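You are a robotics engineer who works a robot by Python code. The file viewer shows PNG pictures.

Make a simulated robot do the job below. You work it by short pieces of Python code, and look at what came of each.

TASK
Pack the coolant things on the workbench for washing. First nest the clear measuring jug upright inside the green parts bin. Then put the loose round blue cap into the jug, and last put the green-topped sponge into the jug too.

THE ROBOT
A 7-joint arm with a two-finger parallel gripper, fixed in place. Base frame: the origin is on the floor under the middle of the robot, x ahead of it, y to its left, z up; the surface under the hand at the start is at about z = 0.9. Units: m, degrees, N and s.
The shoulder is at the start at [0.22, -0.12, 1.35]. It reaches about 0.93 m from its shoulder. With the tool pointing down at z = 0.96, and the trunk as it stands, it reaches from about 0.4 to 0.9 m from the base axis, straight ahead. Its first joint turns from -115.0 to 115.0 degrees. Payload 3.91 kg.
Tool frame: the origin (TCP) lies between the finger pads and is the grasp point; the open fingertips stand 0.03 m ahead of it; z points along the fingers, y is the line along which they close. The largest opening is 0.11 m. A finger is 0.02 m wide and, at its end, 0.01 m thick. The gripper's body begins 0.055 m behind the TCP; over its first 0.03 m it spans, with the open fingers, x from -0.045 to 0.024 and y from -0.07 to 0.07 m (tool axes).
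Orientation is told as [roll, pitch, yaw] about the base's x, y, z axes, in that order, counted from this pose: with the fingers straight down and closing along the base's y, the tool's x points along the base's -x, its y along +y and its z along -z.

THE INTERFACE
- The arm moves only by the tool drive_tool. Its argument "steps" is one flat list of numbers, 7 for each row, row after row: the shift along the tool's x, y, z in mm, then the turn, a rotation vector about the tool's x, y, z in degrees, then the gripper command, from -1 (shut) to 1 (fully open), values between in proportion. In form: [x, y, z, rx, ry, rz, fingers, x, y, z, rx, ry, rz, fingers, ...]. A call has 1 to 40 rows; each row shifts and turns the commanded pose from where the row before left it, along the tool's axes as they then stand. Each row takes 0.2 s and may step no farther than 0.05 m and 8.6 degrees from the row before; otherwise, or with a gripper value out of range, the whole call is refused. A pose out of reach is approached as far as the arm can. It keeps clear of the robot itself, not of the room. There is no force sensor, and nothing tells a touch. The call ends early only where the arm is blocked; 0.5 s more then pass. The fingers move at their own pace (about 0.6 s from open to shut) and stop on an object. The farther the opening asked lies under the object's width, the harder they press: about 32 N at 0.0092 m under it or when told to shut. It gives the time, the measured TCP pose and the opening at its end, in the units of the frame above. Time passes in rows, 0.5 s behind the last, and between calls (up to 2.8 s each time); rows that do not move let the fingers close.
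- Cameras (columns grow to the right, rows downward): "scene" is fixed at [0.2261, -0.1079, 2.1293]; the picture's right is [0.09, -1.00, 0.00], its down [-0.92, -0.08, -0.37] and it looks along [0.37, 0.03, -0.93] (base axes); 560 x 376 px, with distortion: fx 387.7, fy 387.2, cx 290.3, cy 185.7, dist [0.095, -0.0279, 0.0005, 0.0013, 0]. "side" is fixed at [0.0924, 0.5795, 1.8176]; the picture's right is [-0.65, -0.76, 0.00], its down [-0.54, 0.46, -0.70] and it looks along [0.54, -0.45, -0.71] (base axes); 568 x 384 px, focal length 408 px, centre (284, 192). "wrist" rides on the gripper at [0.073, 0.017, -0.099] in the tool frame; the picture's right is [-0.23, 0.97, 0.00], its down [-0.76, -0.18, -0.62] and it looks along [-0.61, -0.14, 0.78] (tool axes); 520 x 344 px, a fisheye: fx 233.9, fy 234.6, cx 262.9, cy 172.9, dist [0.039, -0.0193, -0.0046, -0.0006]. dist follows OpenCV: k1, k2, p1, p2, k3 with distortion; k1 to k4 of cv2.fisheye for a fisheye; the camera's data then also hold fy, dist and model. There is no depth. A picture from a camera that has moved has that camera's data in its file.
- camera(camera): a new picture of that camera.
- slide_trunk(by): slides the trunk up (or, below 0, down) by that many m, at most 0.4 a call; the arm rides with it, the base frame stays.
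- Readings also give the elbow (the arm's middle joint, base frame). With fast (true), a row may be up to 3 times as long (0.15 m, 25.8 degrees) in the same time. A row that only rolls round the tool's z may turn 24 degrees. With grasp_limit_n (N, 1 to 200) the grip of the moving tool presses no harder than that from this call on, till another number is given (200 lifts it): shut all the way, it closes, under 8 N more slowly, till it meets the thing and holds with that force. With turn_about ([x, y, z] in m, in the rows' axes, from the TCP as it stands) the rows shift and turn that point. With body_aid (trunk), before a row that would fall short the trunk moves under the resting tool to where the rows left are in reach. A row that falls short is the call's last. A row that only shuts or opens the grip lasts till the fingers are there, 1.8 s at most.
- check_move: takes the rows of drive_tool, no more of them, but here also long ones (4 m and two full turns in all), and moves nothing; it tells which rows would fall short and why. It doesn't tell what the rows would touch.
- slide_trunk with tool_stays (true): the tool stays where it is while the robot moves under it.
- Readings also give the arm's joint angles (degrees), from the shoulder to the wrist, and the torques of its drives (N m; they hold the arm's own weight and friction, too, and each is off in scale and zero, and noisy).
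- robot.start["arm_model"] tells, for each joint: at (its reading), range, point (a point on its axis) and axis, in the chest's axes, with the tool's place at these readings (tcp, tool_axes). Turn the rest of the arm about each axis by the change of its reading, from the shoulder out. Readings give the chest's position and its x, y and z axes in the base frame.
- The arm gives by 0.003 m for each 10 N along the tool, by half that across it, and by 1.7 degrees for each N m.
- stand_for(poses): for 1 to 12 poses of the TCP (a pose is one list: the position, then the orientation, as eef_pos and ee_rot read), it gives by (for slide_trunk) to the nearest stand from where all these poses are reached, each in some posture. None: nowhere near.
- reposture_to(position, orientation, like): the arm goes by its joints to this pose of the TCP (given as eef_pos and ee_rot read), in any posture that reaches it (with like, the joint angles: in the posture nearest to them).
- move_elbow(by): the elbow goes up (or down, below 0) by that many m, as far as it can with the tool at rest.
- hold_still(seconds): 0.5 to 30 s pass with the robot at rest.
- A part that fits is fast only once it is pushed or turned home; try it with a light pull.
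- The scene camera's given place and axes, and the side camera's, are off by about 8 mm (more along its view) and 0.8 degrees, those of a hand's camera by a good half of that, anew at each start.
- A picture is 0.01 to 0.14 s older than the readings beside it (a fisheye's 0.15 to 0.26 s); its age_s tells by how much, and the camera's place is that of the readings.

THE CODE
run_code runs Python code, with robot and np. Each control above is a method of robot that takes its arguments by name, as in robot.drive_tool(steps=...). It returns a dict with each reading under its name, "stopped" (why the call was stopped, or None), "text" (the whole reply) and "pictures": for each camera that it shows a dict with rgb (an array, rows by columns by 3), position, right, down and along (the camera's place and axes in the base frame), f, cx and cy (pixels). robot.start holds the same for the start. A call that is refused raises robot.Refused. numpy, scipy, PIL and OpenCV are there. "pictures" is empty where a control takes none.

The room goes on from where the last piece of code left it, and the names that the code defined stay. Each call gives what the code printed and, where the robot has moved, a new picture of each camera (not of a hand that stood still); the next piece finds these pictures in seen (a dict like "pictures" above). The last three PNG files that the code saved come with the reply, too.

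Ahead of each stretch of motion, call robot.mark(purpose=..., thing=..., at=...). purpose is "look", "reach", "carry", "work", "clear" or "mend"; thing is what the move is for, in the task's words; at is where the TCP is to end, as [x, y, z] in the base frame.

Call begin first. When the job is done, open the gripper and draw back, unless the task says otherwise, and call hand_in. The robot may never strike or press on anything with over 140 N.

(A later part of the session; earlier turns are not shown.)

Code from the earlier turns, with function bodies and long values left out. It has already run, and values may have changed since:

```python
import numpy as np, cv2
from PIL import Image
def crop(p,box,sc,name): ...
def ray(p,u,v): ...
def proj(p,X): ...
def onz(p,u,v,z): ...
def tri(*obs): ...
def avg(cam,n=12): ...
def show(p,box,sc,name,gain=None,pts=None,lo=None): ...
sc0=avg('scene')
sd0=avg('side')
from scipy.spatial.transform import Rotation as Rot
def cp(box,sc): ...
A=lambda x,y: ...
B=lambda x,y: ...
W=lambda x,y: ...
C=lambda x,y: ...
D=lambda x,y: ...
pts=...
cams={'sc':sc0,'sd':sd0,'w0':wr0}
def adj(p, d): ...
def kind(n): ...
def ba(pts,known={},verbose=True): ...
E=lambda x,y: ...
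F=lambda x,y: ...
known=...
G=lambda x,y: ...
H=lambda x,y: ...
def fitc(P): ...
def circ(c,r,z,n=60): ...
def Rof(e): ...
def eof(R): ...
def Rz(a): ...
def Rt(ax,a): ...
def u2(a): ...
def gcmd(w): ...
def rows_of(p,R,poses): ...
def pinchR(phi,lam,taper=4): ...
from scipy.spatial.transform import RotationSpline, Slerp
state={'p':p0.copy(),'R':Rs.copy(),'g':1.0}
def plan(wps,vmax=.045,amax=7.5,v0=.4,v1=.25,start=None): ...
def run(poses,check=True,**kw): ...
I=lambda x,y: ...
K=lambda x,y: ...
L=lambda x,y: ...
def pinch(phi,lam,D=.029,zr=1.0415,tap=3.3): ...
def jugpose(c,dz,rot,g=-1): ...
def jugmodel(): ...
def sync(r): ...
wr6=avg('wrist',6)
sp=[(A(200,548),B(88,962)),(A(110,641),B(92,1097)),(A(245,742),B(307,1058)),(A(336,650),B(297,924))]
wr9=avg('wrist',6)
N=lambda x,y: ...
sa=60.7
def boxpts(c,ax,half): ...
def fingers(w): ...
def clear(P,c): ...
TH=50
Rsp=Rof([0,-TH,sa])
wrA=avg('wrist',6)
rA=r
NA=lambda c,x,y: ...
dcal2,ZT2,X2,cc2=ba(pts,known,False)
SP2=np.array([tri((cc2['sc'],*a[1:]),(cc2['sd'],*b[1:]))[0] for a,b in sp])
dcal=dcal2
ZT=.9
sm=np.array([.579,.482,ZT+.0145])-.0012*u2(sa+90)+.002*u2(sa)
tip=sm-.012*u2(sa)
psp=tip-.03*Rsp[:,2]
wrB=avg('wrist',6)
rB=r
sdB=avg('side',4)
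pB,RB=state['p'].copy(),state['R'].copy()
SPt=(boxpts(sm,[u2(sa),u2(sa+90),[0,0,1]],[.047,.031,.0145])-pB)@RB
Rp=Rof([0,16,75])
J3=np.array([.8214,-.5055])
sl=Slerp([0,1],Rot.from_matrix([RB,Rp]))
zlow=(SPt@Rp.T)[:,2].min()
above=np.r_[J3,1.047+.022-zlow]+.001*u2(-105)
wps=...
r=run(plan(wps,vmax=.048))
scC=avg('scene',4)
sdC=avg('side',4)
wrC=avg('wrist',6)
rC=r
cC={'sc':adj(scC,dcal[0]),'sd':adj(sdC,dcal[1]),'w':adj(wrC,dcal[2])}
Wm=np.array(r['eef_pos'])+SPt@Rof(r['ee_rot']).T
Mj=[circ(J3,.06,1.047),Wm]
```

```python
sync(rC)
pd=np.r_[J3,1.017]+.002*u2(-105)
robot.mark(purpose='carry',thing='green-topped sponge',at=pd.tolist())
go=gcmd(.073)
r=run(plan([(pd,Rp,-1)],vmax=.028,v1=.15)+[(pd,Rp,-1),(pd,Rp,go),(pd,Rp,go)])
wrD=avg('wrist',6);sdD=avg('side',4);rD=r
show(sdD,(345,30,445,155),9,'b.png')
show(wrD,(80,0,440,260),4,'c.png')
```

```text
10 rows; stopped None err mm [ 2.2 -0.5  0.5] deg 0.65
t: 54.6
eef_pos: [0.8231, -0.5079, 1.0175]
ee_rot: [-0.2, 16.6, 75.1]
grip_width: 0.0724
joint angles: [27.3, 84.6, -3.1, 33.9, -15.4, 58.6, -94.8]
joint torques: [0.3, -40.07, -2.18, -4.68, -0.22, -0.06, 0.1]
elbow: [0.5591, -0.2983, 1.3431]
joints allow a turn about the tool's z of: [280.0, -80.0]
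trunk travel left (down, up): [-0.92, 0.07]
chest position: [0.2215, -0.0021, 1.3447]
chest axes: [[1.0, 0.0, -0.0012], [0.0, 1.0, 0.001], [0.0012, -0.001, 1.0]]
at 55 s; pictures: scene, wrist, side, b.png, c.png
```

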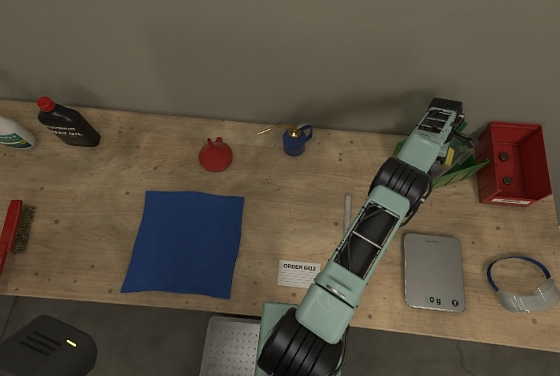

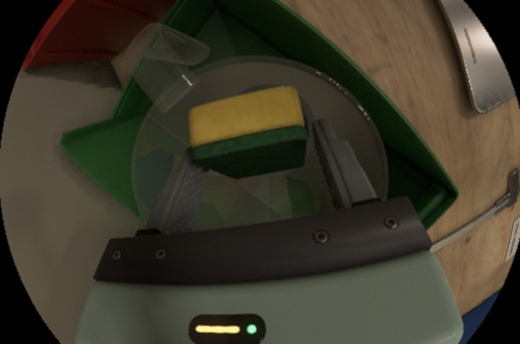

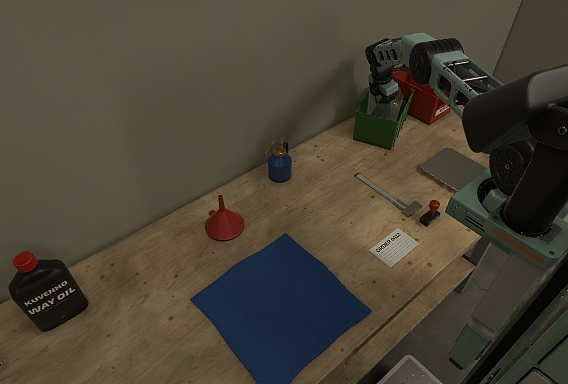

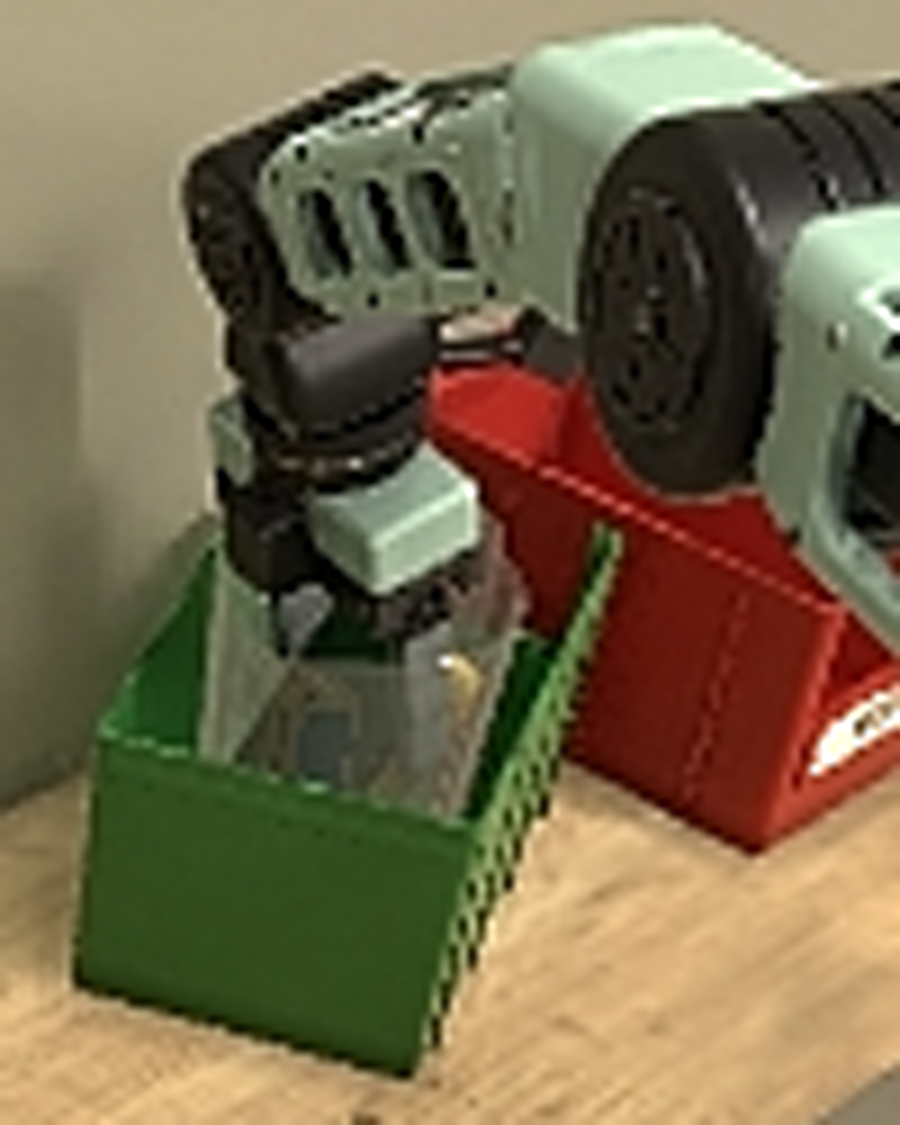

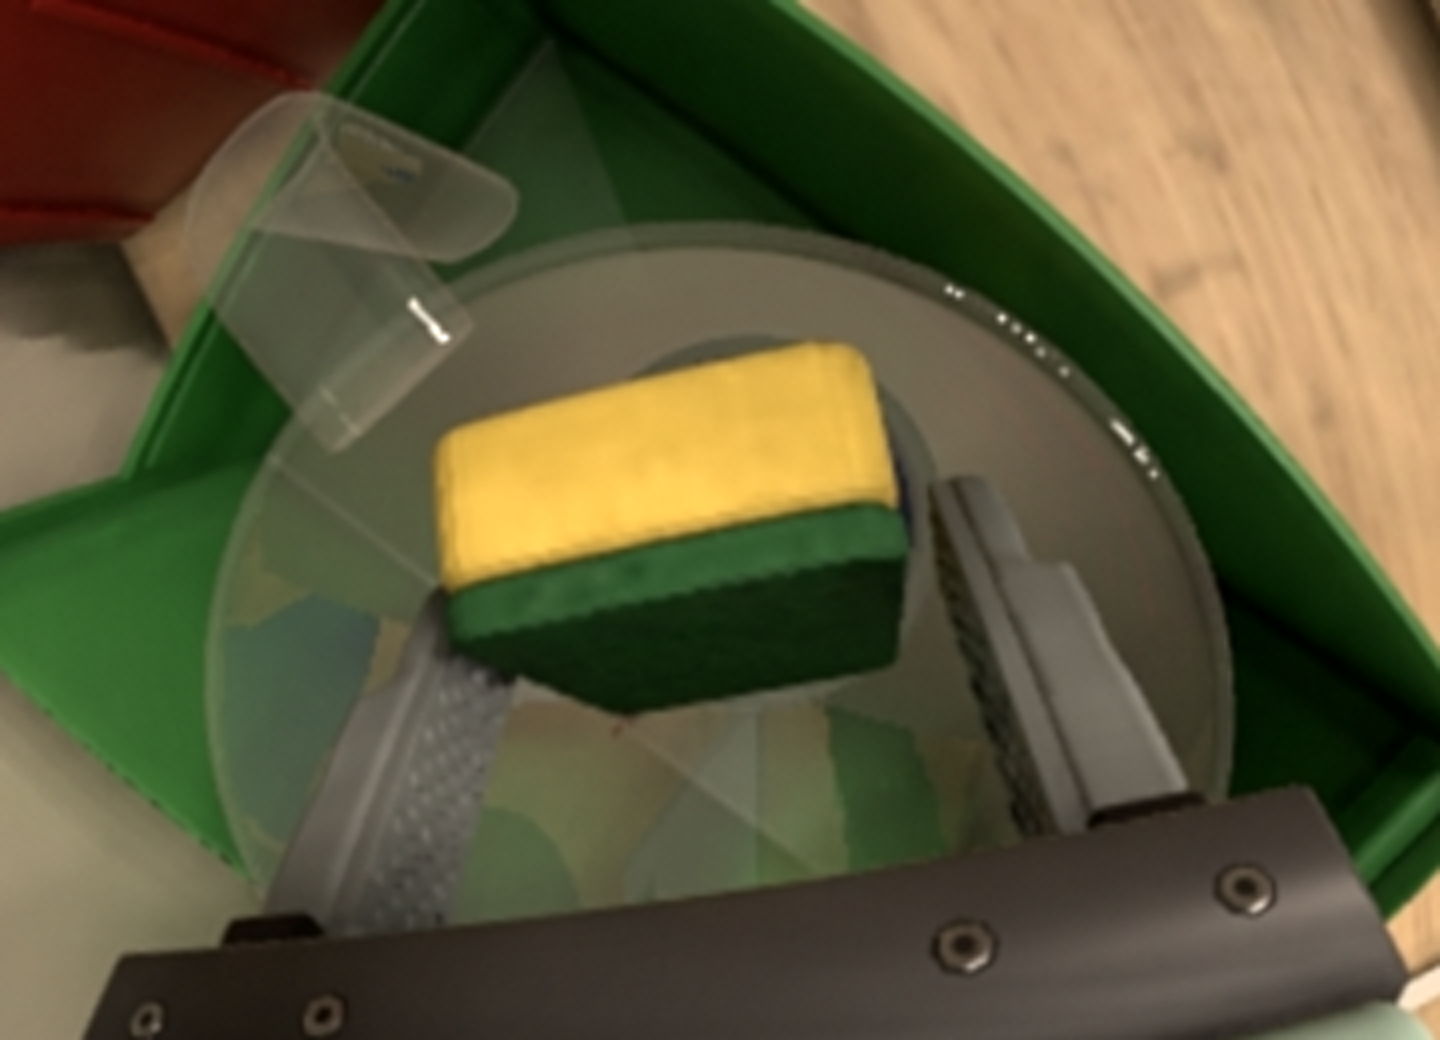

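```python
sync(rD)
p,R=state['p'].copy(),state['R'].copy()
out=p+[0,0,.085]-.006*u2(-105)+.001*u2(165)
end=np.array([.70,-.37,1.22])
Re=Rof([0,5,65])
robot.mark(purpose='clear',thing='green-topped sponge',at=end.tolist())
poses=plan([(out,R,go)],vmax=.025,v0=.4,v1=1)
poses+=plan([(out+[-.015,.02,.05],R,.7),(end,Re,1)],start=(out,R,go),v0=.6)
r=run(poses)
scE=avg('scene',6);sdE=avg('side',6);wrE=avg('wrist',6)
cE={'sc':adj(scE,dcal[0]),'sd':adj(sdE,dcal[1]),'w':adj(wrE,dcal[2])}
Mj=[circ(J3,.06,1.047)]
show(scE,(385,100,500,205),9,'a.png',pts=[proj(cE['sc'],m) for m in Mj])
show(sdE,(345,50,445,155),9,'b.png',pts=[proj(cE['sd'],m) for m in Mj])
show(wrE,(40,0,340,200),4,'c.png',pts=[proj(cE['w'],m) for m in Mj])
```

```text
11 rows; stopped None err mm [ 1.  -0.9  2. ] deg 0.34
t: 57.2
eef_pos: [0.701, -0.3709, 1.222]
ee_rot: [-0.2, 4.8, 64.8]
grip_width: 0.11
joint angles: [25.3, 37.4, -0.6, 94.5, -6.0, 47.9, -86.6]
joint torques: [0.92, -29.29, -0.93, -3.65, -0.15, 0.2, 0.08]
elbow: [0.4566, -0.233, 1.6251]
joints allow a turn about the tool's z of: [310.0, -120.0]
trunk travel left (down, up): [-0.92, 0.07]
chest position: [0.2212, -0.0019, 1.3445]
chest axes: [[1.0, 0.0, -0.001], [0.0, 1.0, 0.0008], [0.001, -0.0008, 1.0]]
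at 57 s; pictures: scene, wrist, side, a.png, b.png, c.png
```

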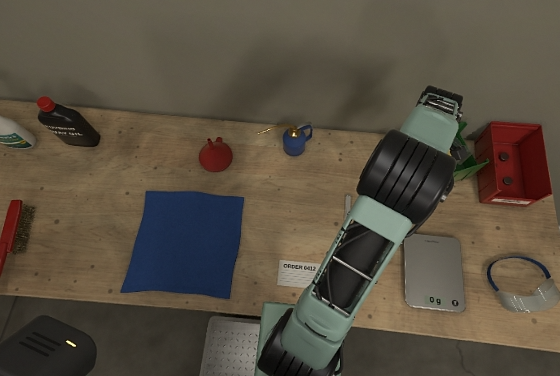

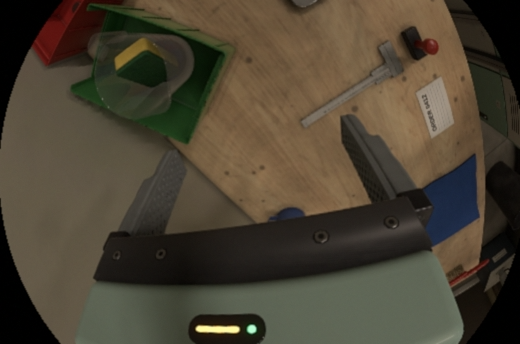

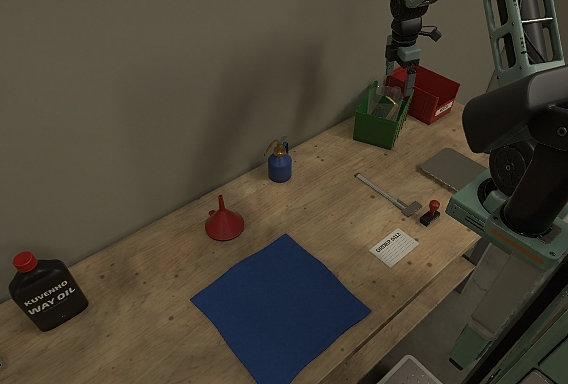

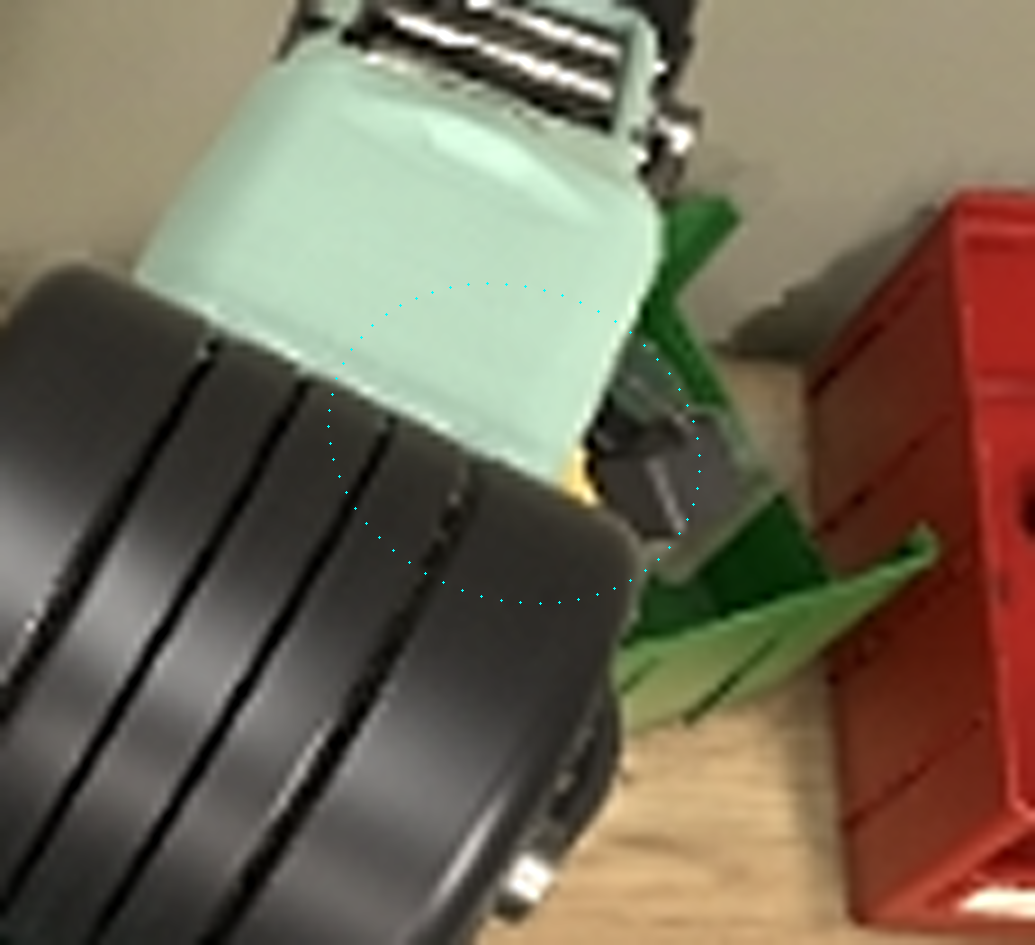

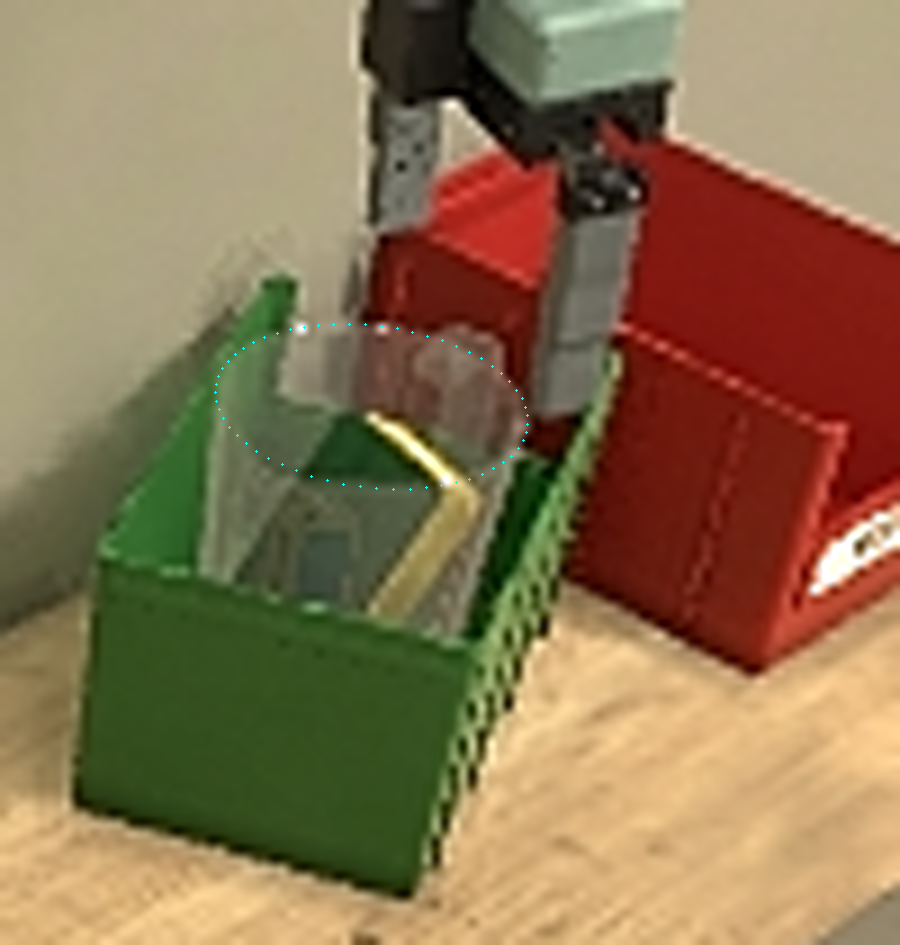

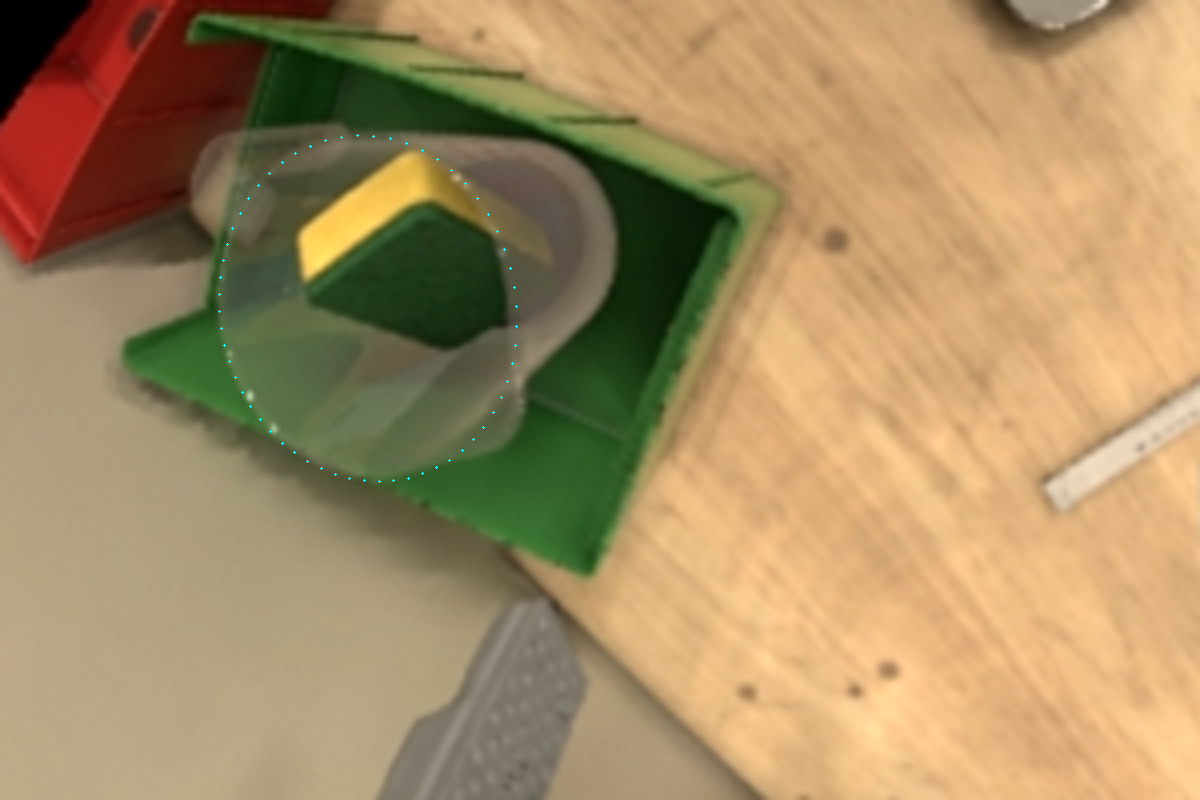

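```python
print('sponge top corner',tri((cE['sd'],*cp((345,50),9)(450,482)),(cE['w'],*cp((40,0),4)(428,203))),'rim z 1.047')
Image.fromarray(np.clip(128+3*(sdE['rgb']-sd0['rgb']),0,255).astype(np.uint8)).resize((1136,768)).save('a.png')
Image.fromarray(np.clip(128+3*(scE['rgb']-sc0['rgb']),0,255).astype(np.uint8)).resize((1120,752)).save('b.png')
```

```text
sponge top corner (array([ 0.78539281, -0.5172093 ,  1.02409167]), [0.0006, 0.0006]) rim z 1.047
at 57 s; pictures: a.png, b.png
```

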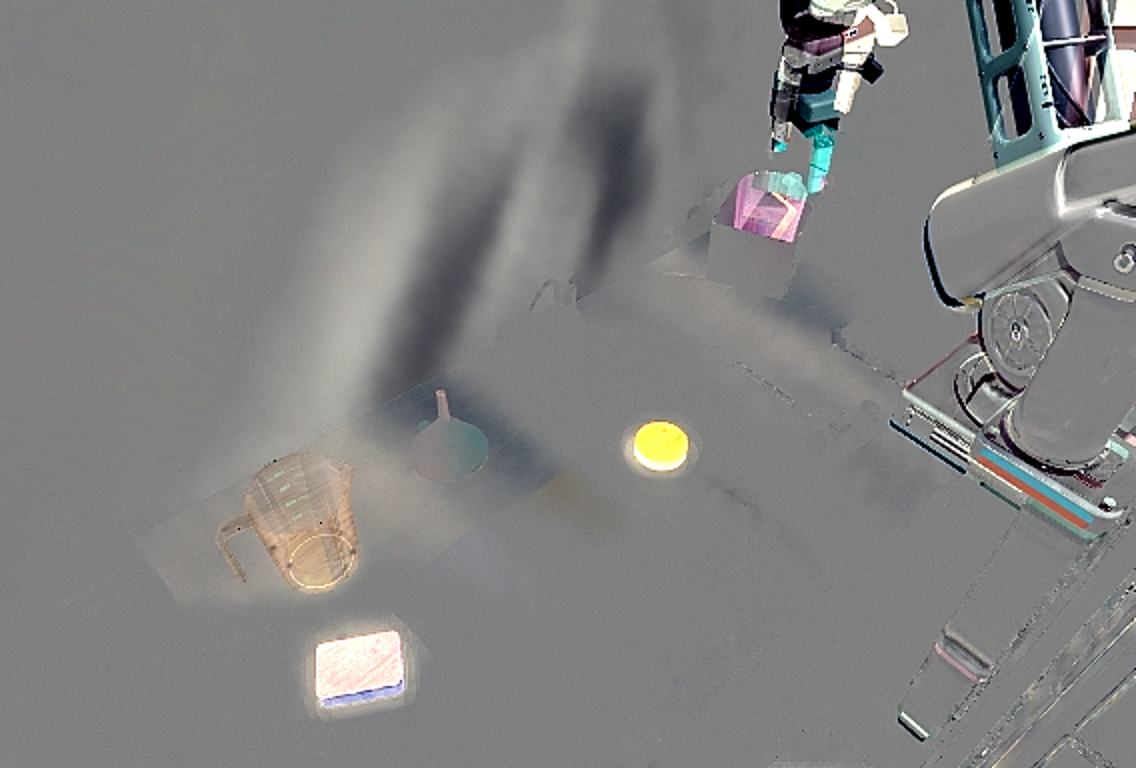

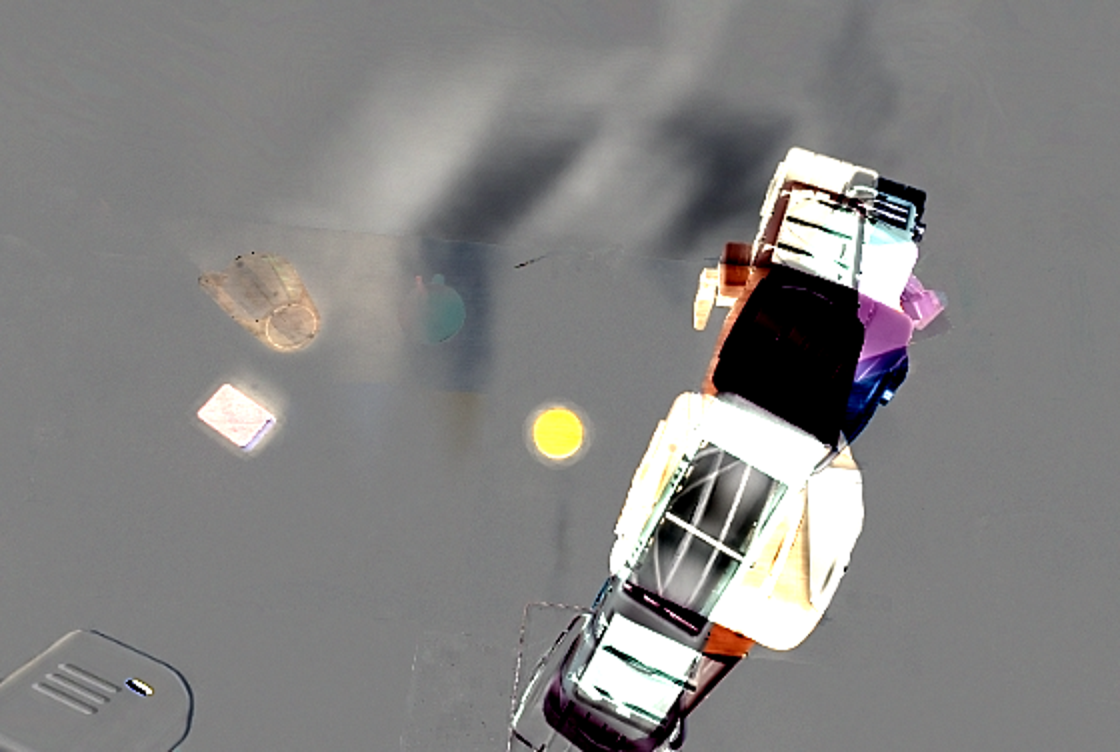

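Request:
hand_in()

```text
Handed in.
```

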